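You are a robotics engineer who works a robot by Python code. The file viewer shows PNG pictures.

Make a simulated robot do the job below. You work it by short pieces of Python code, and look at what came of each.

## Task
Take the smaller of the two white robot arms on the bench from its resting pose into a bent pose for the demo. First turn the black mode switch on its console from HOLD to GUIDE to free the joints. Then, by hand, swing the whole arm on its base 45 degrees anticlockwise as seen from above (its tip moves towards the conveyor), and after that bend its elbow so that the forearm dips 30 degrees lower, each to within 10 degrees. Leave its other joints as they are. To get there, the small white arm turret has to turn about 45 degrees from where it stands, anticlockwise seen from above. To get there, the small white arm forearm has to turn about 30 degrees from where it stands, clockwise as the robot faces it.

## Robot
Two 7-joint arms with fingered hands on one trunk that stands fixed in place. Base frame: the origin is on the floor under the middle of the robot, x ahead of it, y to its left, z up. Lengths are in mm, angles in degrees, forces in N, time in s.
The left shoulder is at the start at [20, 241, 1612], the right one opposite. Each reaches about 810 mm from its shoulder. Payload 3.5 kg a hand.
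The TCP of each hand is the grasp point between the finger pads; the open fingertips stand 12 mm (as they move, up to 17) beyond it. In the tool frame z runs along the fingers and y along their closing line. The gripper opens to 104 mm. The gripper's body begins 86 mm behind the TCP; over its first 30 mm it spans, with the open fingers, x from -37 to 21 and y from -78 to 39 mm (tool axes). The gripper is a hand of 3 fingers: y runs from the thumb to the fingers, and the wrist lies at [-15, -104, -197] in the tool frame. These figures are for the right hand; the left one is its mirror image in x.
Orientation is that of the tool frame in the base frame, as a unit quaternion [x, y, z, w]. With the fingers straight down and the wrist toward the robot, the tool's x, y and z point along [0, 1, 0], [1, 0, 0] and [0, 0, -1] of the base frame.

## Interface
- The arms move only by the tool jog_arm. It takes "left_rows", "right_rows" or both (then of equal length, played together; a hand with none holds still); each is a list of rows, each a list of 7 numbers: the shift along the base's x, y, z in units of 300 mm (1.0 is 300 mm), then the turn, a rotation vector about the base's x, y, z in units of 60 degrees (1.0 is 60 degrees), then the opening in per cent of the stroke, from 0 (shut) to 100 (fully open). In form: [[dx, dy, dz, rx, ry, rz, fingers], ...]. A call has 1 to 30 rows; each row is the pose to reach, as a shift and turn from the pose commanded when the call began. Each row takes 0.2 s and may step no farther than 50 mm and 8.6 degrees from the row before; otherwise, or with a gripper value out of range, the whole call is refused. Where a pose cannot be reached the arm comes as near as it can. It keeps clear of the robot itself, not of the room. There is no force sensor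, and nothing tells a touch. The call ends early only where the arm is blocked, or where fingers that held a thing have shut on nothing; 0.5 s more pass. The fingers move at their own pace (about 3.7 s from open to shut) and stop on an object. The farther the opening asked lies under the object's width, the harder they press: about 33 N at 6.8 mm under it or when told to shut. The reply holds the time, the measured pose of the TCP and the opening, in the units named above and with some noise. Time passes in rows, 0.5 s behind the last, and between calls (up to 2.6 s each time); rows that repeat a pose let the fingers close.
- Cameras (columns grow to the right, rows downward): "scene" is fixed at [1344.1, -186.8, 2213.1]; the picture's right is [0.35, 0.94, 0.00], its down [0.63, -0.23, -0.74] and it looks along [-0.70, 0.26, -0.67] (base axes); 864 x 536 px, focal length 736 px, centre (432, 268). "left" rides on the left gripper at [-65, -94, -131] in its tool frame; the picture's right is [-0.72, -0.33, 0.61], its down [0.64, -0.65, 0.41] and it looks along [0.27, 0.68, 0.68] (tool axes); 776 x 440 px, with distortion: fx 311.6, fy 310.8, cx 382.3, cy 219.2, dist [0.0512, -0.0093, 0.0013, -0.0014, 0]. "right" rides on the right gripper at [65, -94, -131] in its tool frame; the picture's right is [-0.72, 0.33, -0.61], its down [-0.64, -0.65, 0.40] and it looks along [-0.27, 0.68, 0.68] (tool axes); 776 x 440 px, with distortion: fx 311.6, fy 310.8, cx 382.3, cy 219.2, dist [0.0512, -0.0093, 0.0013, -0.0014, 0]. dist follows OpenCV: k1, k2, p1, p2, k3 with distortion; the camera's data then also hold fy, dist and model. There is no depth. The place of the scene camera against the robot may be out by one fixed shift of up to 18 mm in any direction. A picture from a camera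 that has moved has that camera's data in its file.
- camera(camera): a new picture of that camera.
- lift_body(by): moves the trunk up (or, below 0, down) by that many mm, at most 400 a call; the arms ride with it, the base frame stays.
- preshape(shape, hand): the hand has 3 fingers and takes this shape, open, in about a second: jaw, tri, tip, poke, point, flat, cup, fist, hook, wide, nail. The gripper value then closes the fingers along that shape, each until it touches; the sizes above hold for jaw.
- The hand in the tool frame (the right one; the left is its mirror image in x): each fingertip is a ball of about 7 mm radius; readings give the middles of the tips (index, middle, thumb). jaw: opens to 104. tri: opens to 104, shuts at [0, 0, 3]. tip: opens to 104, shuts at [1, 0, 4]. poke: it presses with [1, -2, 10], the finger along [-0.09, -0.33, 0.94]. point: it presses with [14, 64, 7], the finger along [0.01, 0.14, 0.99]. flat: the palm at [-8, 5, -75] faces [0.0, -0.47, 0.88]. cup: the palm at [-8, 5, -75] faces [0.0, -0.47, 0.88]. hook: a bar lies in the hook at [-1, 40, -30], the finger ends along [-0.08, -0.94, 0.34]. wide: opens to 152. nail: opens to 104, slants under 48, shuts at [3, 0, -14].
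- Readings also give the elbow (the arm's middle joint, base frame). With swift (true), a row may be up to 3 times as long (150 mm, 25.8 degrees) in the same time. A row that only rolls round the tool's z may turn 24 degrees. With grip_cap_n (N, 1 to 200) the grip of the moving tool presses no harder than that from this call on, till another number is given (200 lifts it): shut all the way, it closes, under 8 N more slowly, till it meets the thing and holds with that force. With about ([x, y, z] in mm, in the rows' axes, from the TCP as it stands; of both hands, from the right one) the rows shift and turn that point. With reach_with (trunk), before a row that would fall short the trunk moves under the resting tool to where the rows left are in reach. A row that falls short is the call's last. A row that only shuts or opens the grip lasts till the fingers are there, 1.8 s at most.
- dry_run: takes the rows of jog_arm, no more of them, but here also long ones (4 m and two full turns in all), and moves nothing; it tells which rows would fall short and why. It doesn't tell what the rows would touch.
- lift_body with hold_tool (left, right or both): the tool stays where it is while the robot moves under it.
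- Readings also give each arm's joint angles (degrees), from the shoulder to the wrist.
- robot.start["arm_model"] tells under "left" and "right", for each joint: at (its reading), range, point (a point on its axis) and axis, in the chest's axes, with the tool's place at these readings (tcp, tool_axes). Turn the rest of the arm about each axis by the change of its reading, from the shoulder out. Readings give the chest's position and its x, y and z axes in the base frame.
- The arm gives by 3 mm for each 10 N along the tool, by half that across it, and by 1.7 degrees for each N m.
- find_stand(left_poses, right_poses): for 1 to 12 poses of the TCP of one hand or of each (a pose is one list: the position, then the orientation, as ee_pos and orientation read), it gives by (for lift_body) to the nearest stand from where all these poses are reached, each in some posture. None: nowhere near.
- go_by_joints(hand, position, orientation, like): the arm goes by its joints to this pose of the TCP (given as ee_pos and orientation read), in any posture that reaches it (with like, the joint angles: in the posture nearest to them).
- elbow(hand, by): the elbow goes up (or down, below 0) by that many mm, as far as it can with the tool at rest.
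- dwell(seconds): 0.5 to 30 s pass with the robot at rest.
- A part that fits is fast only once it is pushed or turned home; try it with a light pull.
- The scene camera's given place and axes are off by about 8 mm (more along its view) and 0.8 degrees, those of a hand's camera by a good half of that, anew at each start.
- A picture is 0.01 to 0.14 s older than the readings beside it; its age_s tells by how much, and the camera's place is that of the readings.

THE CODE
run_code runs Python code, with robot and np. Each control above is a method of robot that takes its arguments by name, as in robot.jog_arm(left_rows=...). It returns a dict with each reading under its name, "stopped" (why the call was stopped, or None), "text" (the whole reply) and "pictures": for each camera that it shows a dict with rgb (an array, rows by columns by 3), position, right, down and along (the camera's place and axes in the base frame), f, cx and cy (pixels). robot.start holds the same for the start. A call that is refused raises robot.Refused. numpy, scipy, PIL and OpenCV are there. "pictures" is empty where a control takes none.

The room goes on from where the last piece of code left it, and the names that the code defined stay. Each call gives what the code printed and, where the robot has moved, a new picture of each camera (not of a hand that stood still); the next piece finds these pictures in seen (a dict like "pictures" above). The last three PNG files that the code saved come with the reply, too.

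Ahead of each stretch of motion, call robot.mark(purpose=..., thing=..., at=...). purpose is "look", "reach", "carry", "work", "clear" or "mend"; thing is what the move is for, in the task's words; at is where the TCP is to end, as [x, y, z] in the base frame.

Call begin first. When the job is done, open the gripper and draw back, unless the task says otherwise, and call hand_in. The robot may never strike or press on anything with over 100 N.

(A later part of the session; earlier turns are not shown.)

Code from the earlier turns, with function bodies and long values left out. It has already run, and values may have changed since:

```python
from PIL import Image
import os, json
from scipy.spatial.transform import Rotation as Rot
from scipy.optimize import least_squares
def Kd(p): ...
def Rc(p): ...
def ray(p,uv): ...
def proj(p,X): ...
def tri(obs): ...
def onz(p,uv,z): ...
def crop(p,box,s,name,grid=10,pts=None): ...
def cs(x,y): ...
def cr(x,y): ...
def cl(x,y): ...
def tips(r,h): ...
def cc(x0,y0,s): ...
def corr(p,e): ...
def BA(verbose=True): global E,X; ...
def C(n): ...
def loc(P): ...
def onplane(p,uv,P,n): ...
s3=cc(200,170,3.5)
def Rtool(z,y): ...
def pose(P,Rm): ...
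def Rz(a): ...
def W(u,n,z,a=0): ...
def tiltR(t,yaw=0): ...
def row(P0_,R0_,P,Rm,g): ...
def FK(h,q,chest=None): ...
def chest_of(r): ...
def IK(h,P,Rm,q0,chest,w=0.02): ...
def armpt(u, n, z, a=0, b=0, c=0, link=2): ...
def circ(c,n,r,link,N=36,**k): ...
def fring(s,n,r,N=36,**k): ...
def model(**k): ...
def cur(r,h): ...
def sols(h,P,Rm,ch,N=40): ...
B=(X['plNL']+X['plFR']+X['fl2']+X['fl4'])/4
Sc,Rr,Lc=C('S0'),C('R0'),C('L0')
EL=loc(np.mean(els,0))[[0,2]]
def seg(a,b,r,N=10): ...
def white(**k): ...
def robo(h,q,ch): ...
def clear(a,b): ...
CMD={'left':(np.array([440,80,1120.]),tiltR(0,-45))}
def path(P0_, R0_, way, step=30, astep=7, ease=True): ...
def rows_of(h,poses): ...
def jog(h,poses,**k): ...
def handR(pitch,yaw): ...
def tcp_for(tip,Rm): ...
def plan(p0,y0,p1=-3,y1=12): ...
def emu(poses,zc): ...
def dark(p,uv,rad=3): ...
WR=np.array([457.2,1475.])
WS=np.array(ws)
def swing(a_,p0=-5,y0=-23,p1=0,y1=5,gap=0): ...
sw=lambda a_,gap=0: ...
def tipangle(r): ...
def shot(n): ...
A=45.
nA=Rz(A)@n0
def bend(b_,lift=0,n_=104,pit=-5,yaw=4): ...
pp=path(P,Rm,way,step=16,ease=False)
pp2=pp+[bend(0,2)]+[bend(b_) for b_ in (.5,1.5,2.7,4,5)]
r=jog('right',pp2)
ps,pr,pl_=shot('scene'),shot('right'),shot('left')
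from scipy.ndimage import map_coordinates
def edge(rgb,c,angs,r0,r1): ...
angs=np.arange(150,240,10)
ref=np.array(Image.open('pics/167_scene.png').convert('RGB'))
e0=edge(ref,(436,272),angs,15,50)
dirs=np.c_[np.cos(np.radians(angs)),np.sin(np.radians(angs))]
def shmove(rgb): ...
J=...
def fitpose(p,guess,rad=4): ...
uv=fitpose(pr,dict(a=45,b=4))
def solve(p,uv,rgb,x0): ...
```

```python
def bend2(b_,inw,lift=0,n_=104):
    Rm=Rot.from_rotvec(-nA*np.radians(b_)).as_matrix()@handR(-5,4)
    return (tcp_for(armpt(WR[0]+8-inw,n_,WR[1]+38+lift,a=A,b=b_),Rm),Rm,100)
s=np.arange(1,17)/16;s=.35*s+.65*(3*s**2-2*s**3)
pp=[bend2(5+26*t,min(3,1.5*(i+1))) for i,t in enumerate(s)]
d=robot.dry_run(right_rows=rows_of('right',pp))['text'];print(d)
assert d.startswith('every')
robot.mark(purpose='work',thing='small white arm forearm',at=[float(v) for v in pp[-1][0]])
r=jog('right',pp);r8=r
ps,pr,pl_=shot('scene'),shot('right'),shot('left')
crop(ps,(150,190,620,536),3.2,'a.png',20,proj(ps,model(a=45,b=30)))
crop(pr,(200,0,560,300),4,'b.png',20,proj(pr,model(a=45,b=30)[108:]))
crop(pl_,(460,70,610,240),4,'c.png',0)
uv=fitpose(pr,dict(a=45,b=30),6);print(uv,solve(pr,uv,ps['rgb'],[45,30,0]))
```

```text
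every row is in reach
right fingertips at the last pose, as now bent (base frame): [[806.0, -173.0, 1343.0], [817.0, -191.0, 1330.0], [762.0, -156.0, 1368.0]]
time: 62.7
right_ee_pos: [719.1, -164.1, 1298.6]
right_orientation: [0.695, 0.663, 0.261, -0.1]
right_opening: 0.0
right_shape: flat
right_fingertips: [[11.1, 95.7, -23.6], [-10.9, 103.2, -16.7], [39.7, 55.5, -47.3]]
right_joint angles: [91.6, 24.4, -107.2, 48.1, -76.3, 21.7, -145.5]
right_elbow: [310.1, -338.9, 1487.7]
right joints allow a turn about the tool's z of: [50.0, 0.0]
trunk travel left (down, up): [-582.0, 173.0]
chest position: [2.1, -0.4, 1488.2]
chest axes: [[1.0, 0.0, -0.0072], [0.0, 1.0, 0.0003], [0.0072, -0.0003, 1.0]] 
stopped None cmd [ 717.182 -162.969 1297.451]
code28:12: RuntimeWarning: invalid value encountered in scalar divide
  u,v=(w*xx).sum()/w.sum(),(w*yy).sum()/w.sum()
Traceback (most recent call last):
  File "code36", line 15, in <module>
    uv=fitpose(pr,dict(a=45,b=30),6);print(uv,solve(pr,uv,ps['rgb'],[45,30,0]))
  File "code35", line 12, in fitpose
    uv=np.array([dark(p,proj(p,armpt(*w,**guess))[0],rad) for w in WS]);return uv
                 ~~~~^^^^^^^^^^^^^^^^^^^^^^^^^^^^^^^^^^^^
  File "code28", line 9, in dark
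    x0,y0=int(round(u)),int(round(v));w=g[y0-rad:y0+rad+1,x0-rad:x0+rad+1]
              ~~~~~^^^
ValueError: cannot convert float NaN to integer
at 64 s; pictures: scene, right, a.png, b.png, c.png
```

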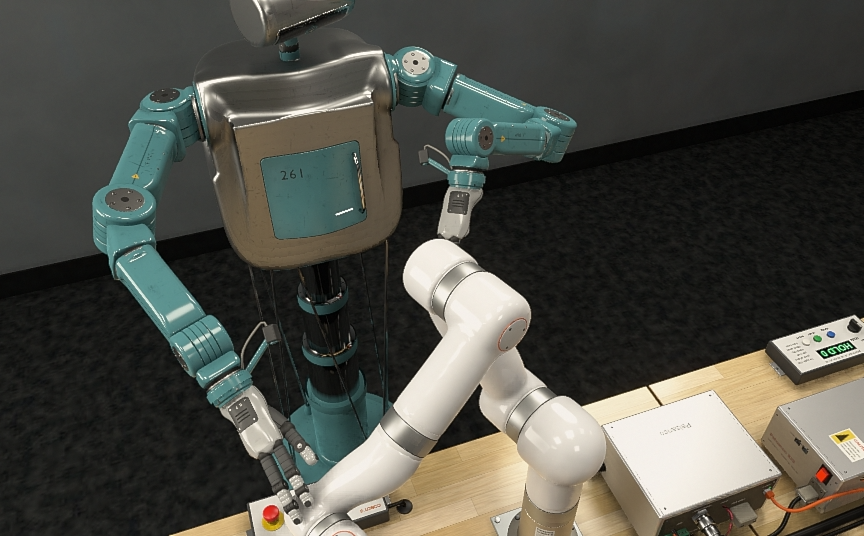

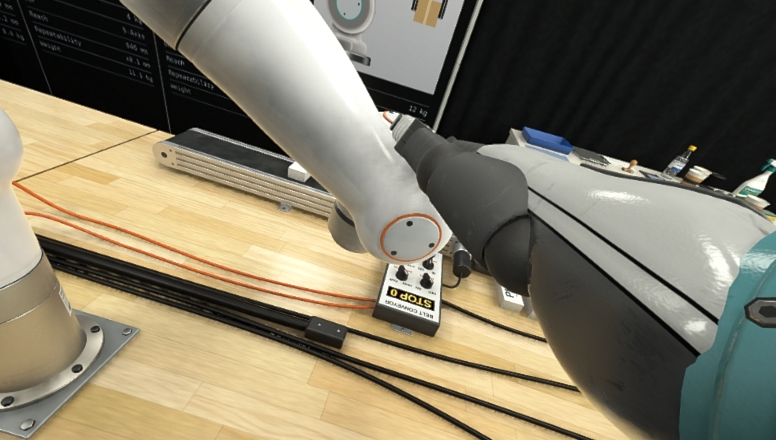

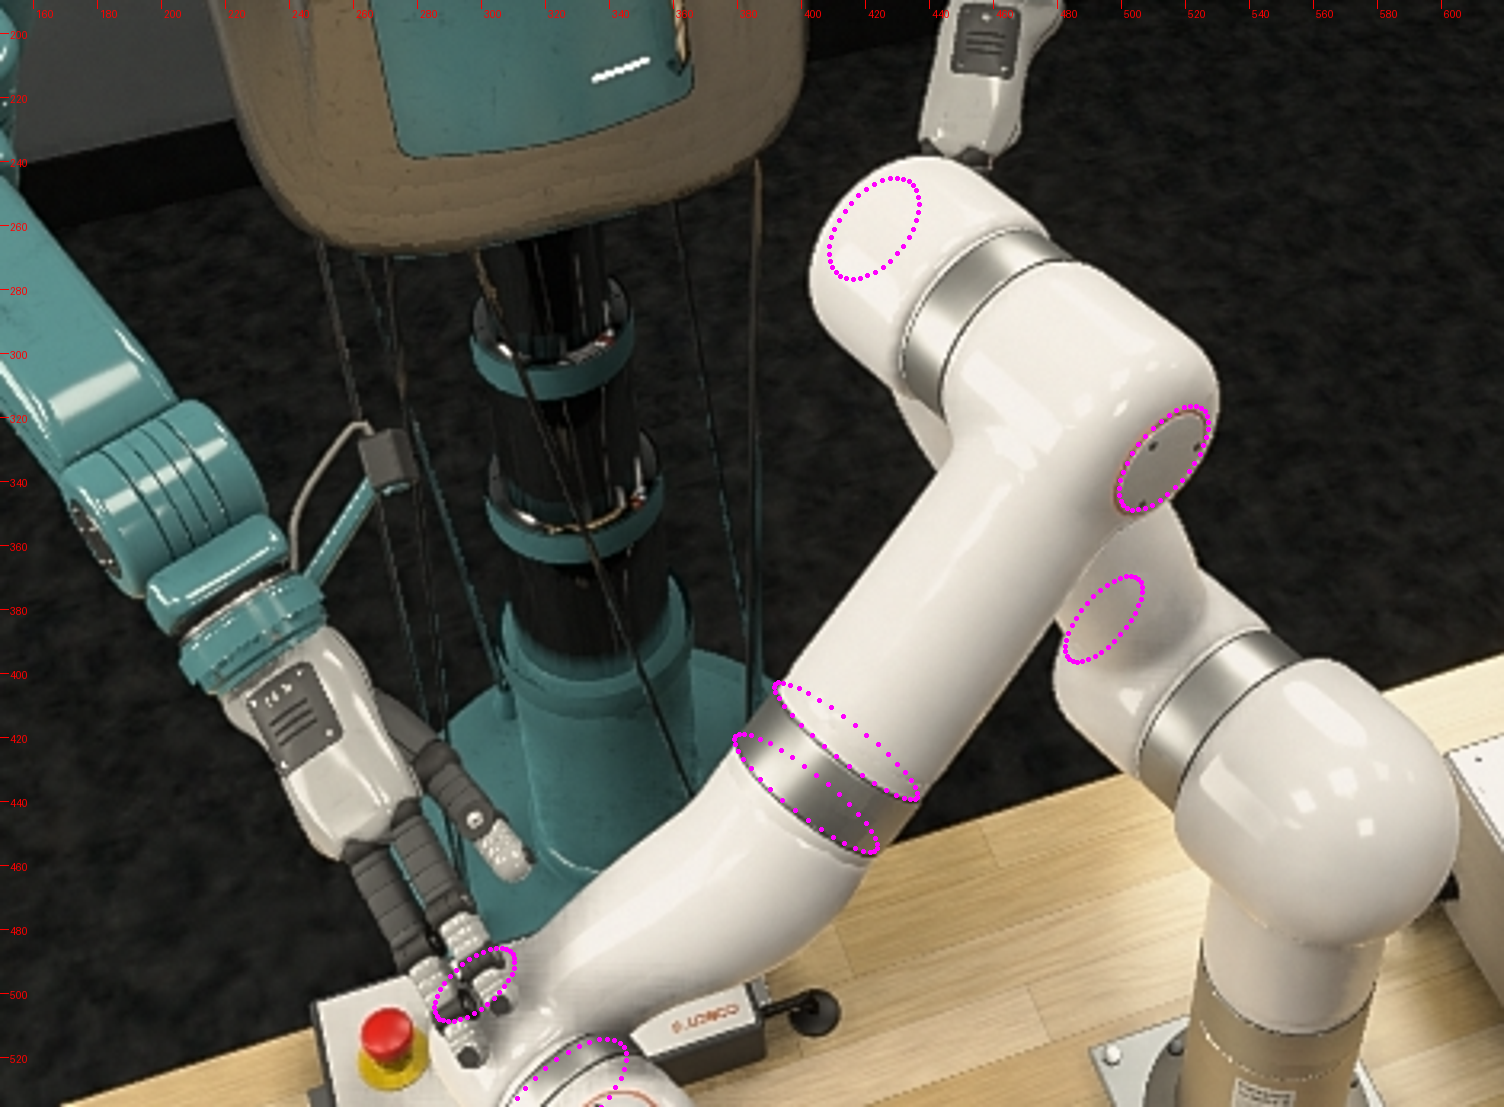

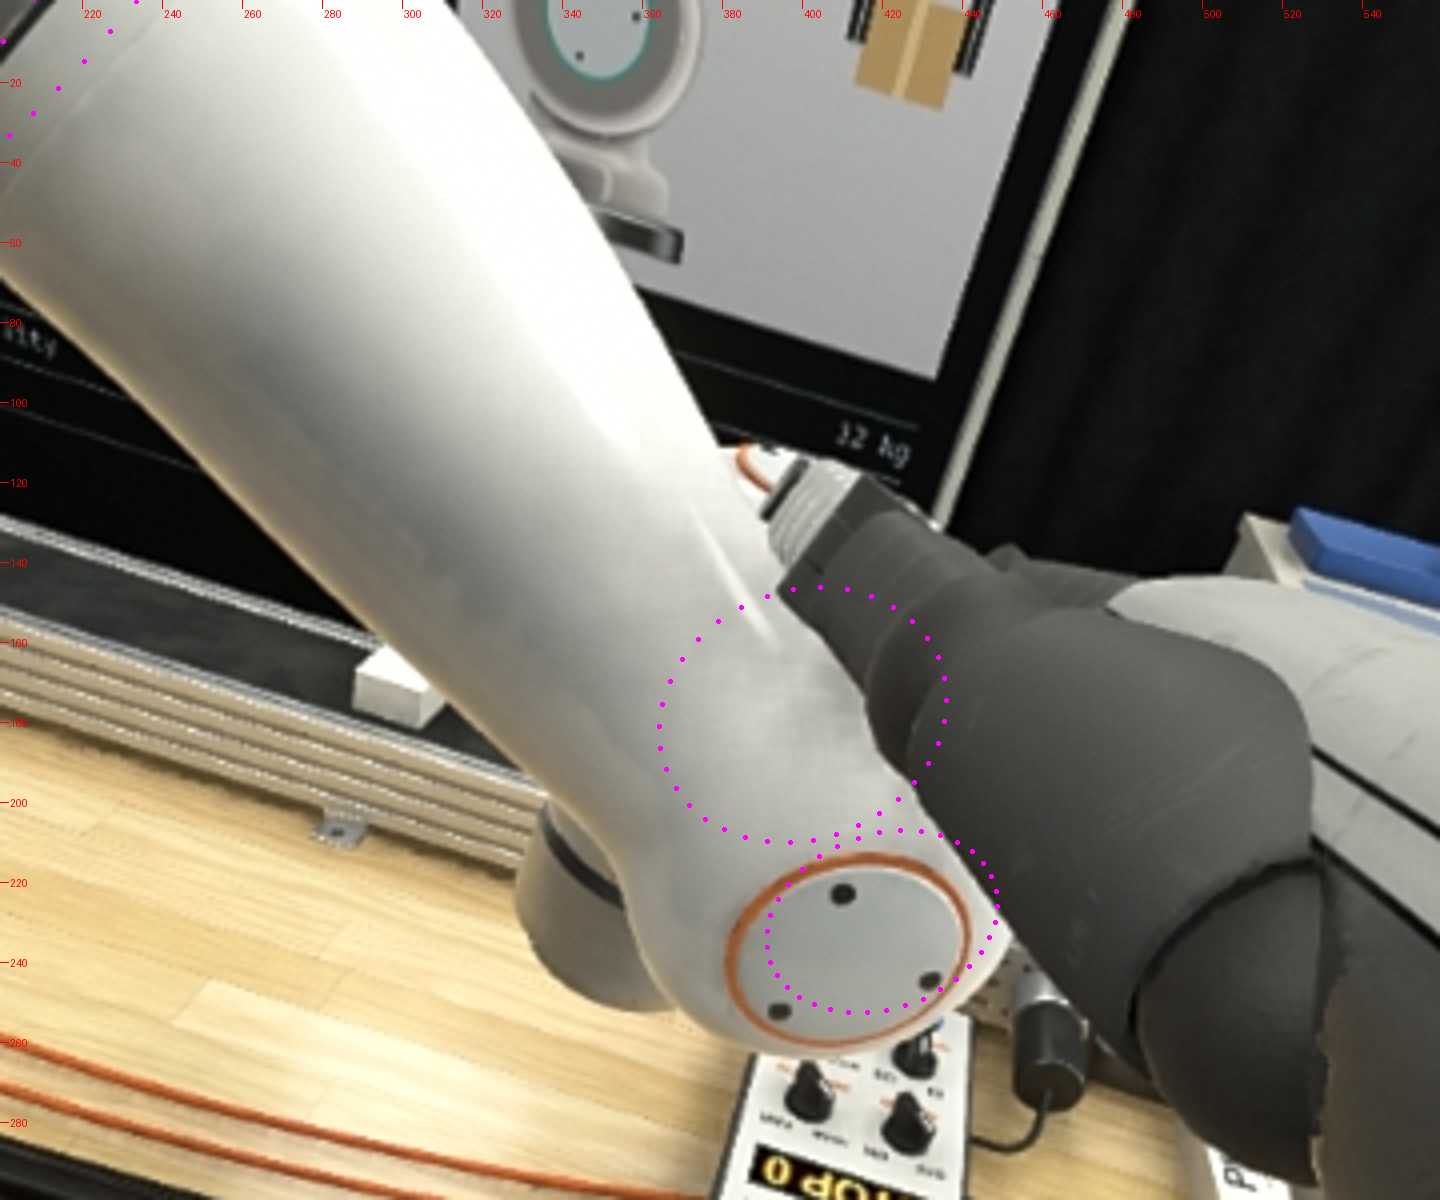

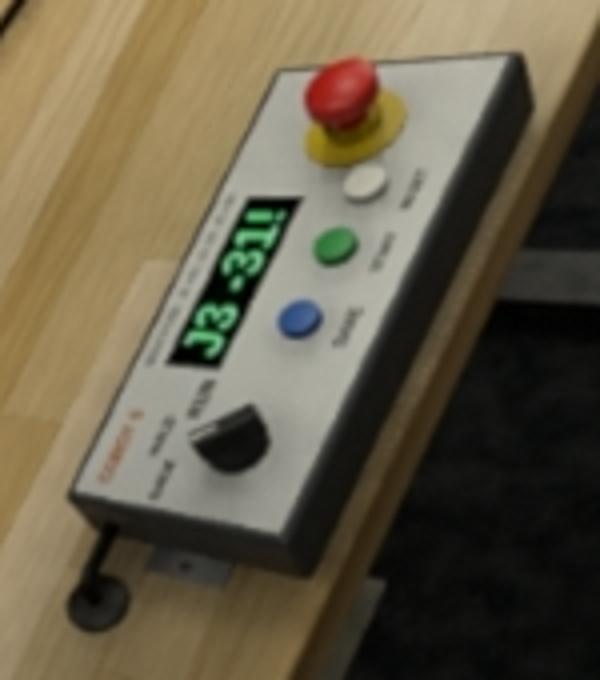

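```python
uv=np.array([cc(200,0,4)(*u) for u in [(842,894),(779,1012),(930,981)]]);print(solve(pr,uv,ps['rgb'],[45,30,0]))
P,Rm=CMD['right']
end=np.array([540,-250,1330.])
pp=path(P,Rm,[bend2(31,3,16,108),bend2(31,3,30,150),(end,handR(-8,0),100)],step=28)
d=robot.dry_run(right_rows=rows_of('right',pp))['text'];print(d)
assert d.startswith('every')
robot.mark(purpose='clear',thing='small white arm forearm',at=[float(v) for v in end])
r=jog('right',pp);r9=r
ps,pr,pl_=shot('scene'),shot('right'),shot('left')
k=dict(a=45,b=30.6,c=.35)
crop(ps,(150,190,620,536),3.2,'a.png',20,proj(ps,model(**k)))
crop(pr,(160,0,520,260),4,'b.png',20,proj(pr,model(**k)[108:]))
crop(pl_,(460,70,610,240),4,'c.png',0)
print(shmove(ps['rgb']),[clear(robo(h,r[h+'_joint angles'],chest_of(r)),white(**k)) for h in ('left','right')])
```

```text
(array([44.971, 31.066,  0.361]), array([ 0.18 ,  0.347,  0.179, -0.05 , -0.2  , -0.09 ,  0.292,  0.226]))
every row is in reach
right fingertips at the last pose, as now bent (base frame): [[623.0, -238.0, 1385.0], [634.0, -261.0, 1384.0], [578.0, -210.0, 1393.0]]
time: 68.9
right_ee_pos: [540.1, -249.8, 1330.0]
right_orientation: [0.696, 0.697, 0.125, 0.121]
right_opening: 0.0
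right_shape: flat
right_fingertips: [[11.1, 95.7, -23.6], [-12.1, 105.2, -19.2], [39.7, 55.5, -47.3]]
right_joint angles: [116.2, 54.8, -123.6, 116.7, -143.2, 52.7, -92.8]
right_elbow: [203.0, -475.0, 1556.7]
right joints allow a turn about the tool's z of: [310.0, -30.0]
trunk travel left (down, up): [-582.0, 173.0]
chest position: [2.1, -0.1, 1487.4]
chest axes: [[1.0, 0.0, -0.0073], [0.0, 1.0, 0.0001], [0.0073, -0.0001, 1.0]] 
stopped None cmd [ 540. -250. 1330.]
Traceback (most recent call last):
  File "code37", line 12, in <module>
    crop(ps,(150,190,620,536),3.2,'a.png',20,proj(ps,model(**k)))
                                                     ~~~~~^^^^^
  File "code12", line 18, in model
    return np.array(circ(EL,218.7,26,1,**k)+circ(EL,37,25,2,**k)+circ(SH,152,28,1,**k)+circ(WR,143,20,2,**k)+circ(WR,75,31,2,**k)+fring(172,73,37,**k)+fring(199,73,37,**k))
                    ~~~~^^^^^^^^^^^^^^^^^^^
TypeError: circ() got multiple values for argument 'c'
at 70 s; pictures: scene, right
```

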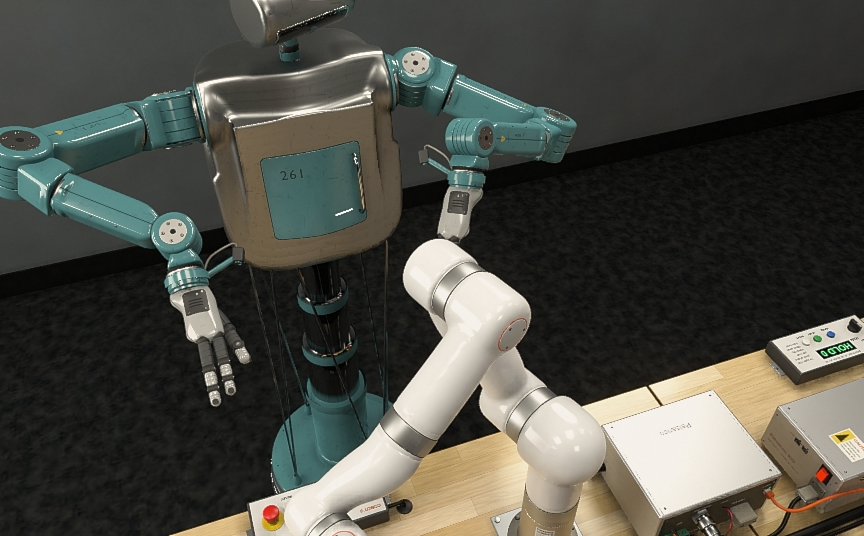

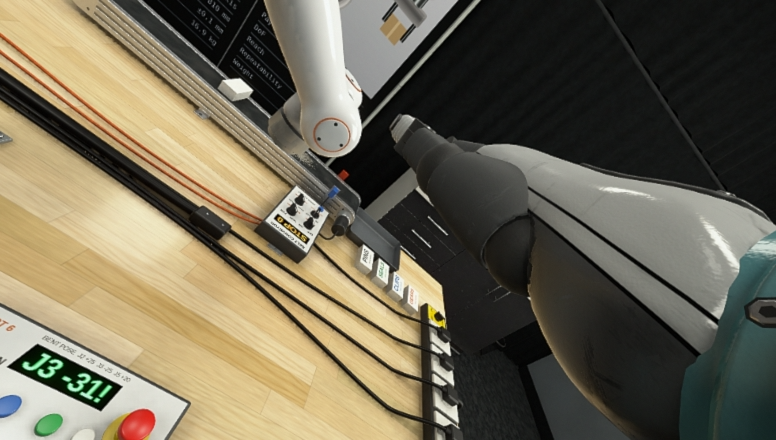

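```python
r=robot.preshape(shape='jaw',hand='right');print(r['right_opening'],r['left_opening'])
ps,pr,pl_=shot('scene'),shot('right'),shot('left')
k=dict(a=45,b=31.07,c=.36)
print(shmove(ps['rgb']),[clear(robo(h,r[h+'_joint angles'],chest_of(r)),white(**k)) for h in ('left','right')])
# the wrist link's dark ring: fit it in the start pictures, then carry it along with the forearm
def wring(x,N=72,**k):
    th=np.radians(x[0]);d=np.array([np.sin(th),-np.cos(th)]);e=np.array([np.cos(th),np.sin(th)]);o=[]
    for t in np.linspace(0,2*np.pi,N,endpoint=False):
        p=WR+x[1]*d+x[3]*np.cos(t)*e;o.append(armpt(p[0],x[2]+x[3]*np.sin(t),p[1],**k))
    return np.array(o)
ob=[(Sc,[s3(*u) for u in [(90,556),(110,593),(140,610),(175,615),(210,610),(238,594)]]),(C('R1'),[(641,92),(660,106),(680,117),(700,126),(722,133)])]
def f(x): return np.concatenate([np.linalg.norm(proj(p,wring(x,360))[None]-np.array(u)[:,None],axis=2).min(1) for p,u in ob])
so=least_squares(f,[30,80,40,31],diff_step=1e-2);print(so.x,so.fun)
crop(pr,(240,50,400,190),7,'a.png',20,np.r_[proj(pr,wring(so.x,**k)),proj(pr,[armpt(*w,**k) for w in WS])])
crop(pl_,(460,70,610,240),4,'c.png',0)
```

```text
99.0 97.1
[-1.007  0.831] [np.float64(132.94950484412297), np.float64(172.29675141660243)]
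[23.174 62.24  31.674 35.118] [0.987 0.553 0.458 0.273 0.349 0.251 1.459 0.779 1.551 0.784 1.125]
at 75 s; pictures: scene, right, a.png, c.png
```

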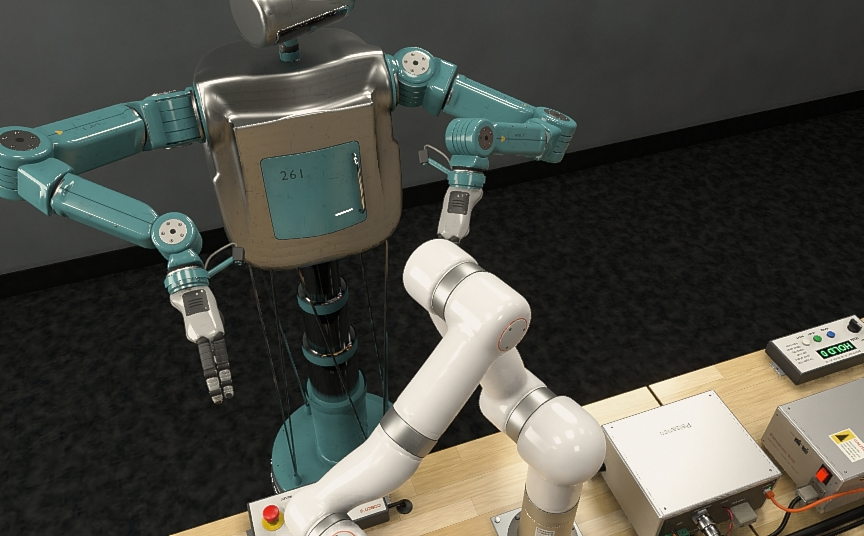

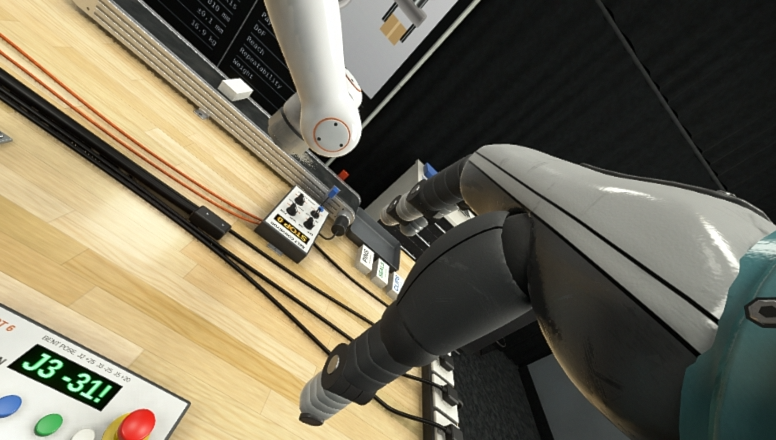

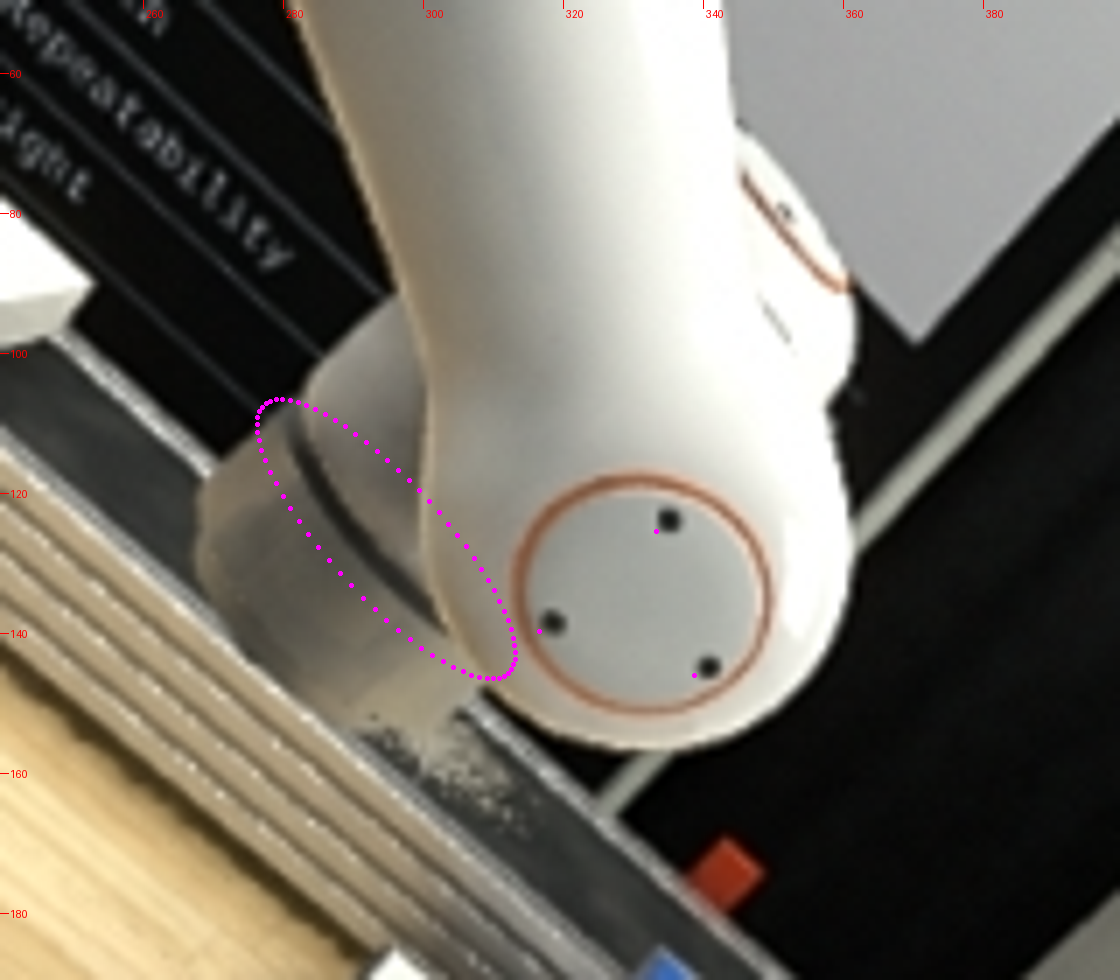

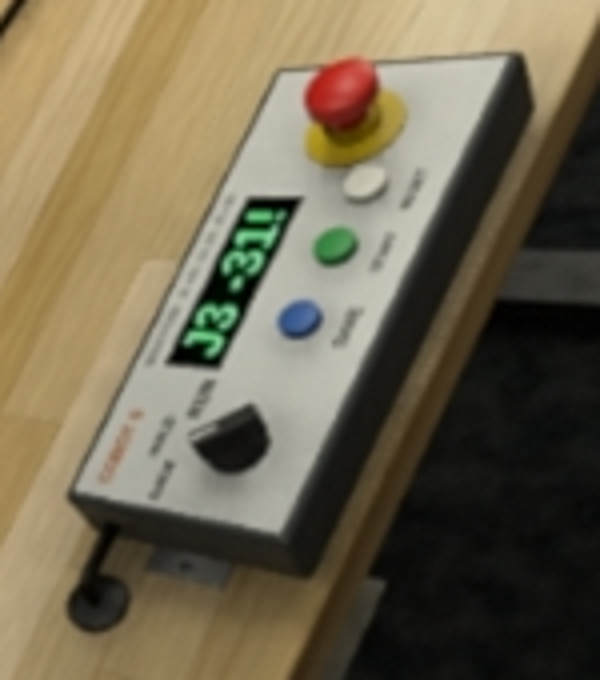

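Request:
hand_in()

```text
Handed in.
```

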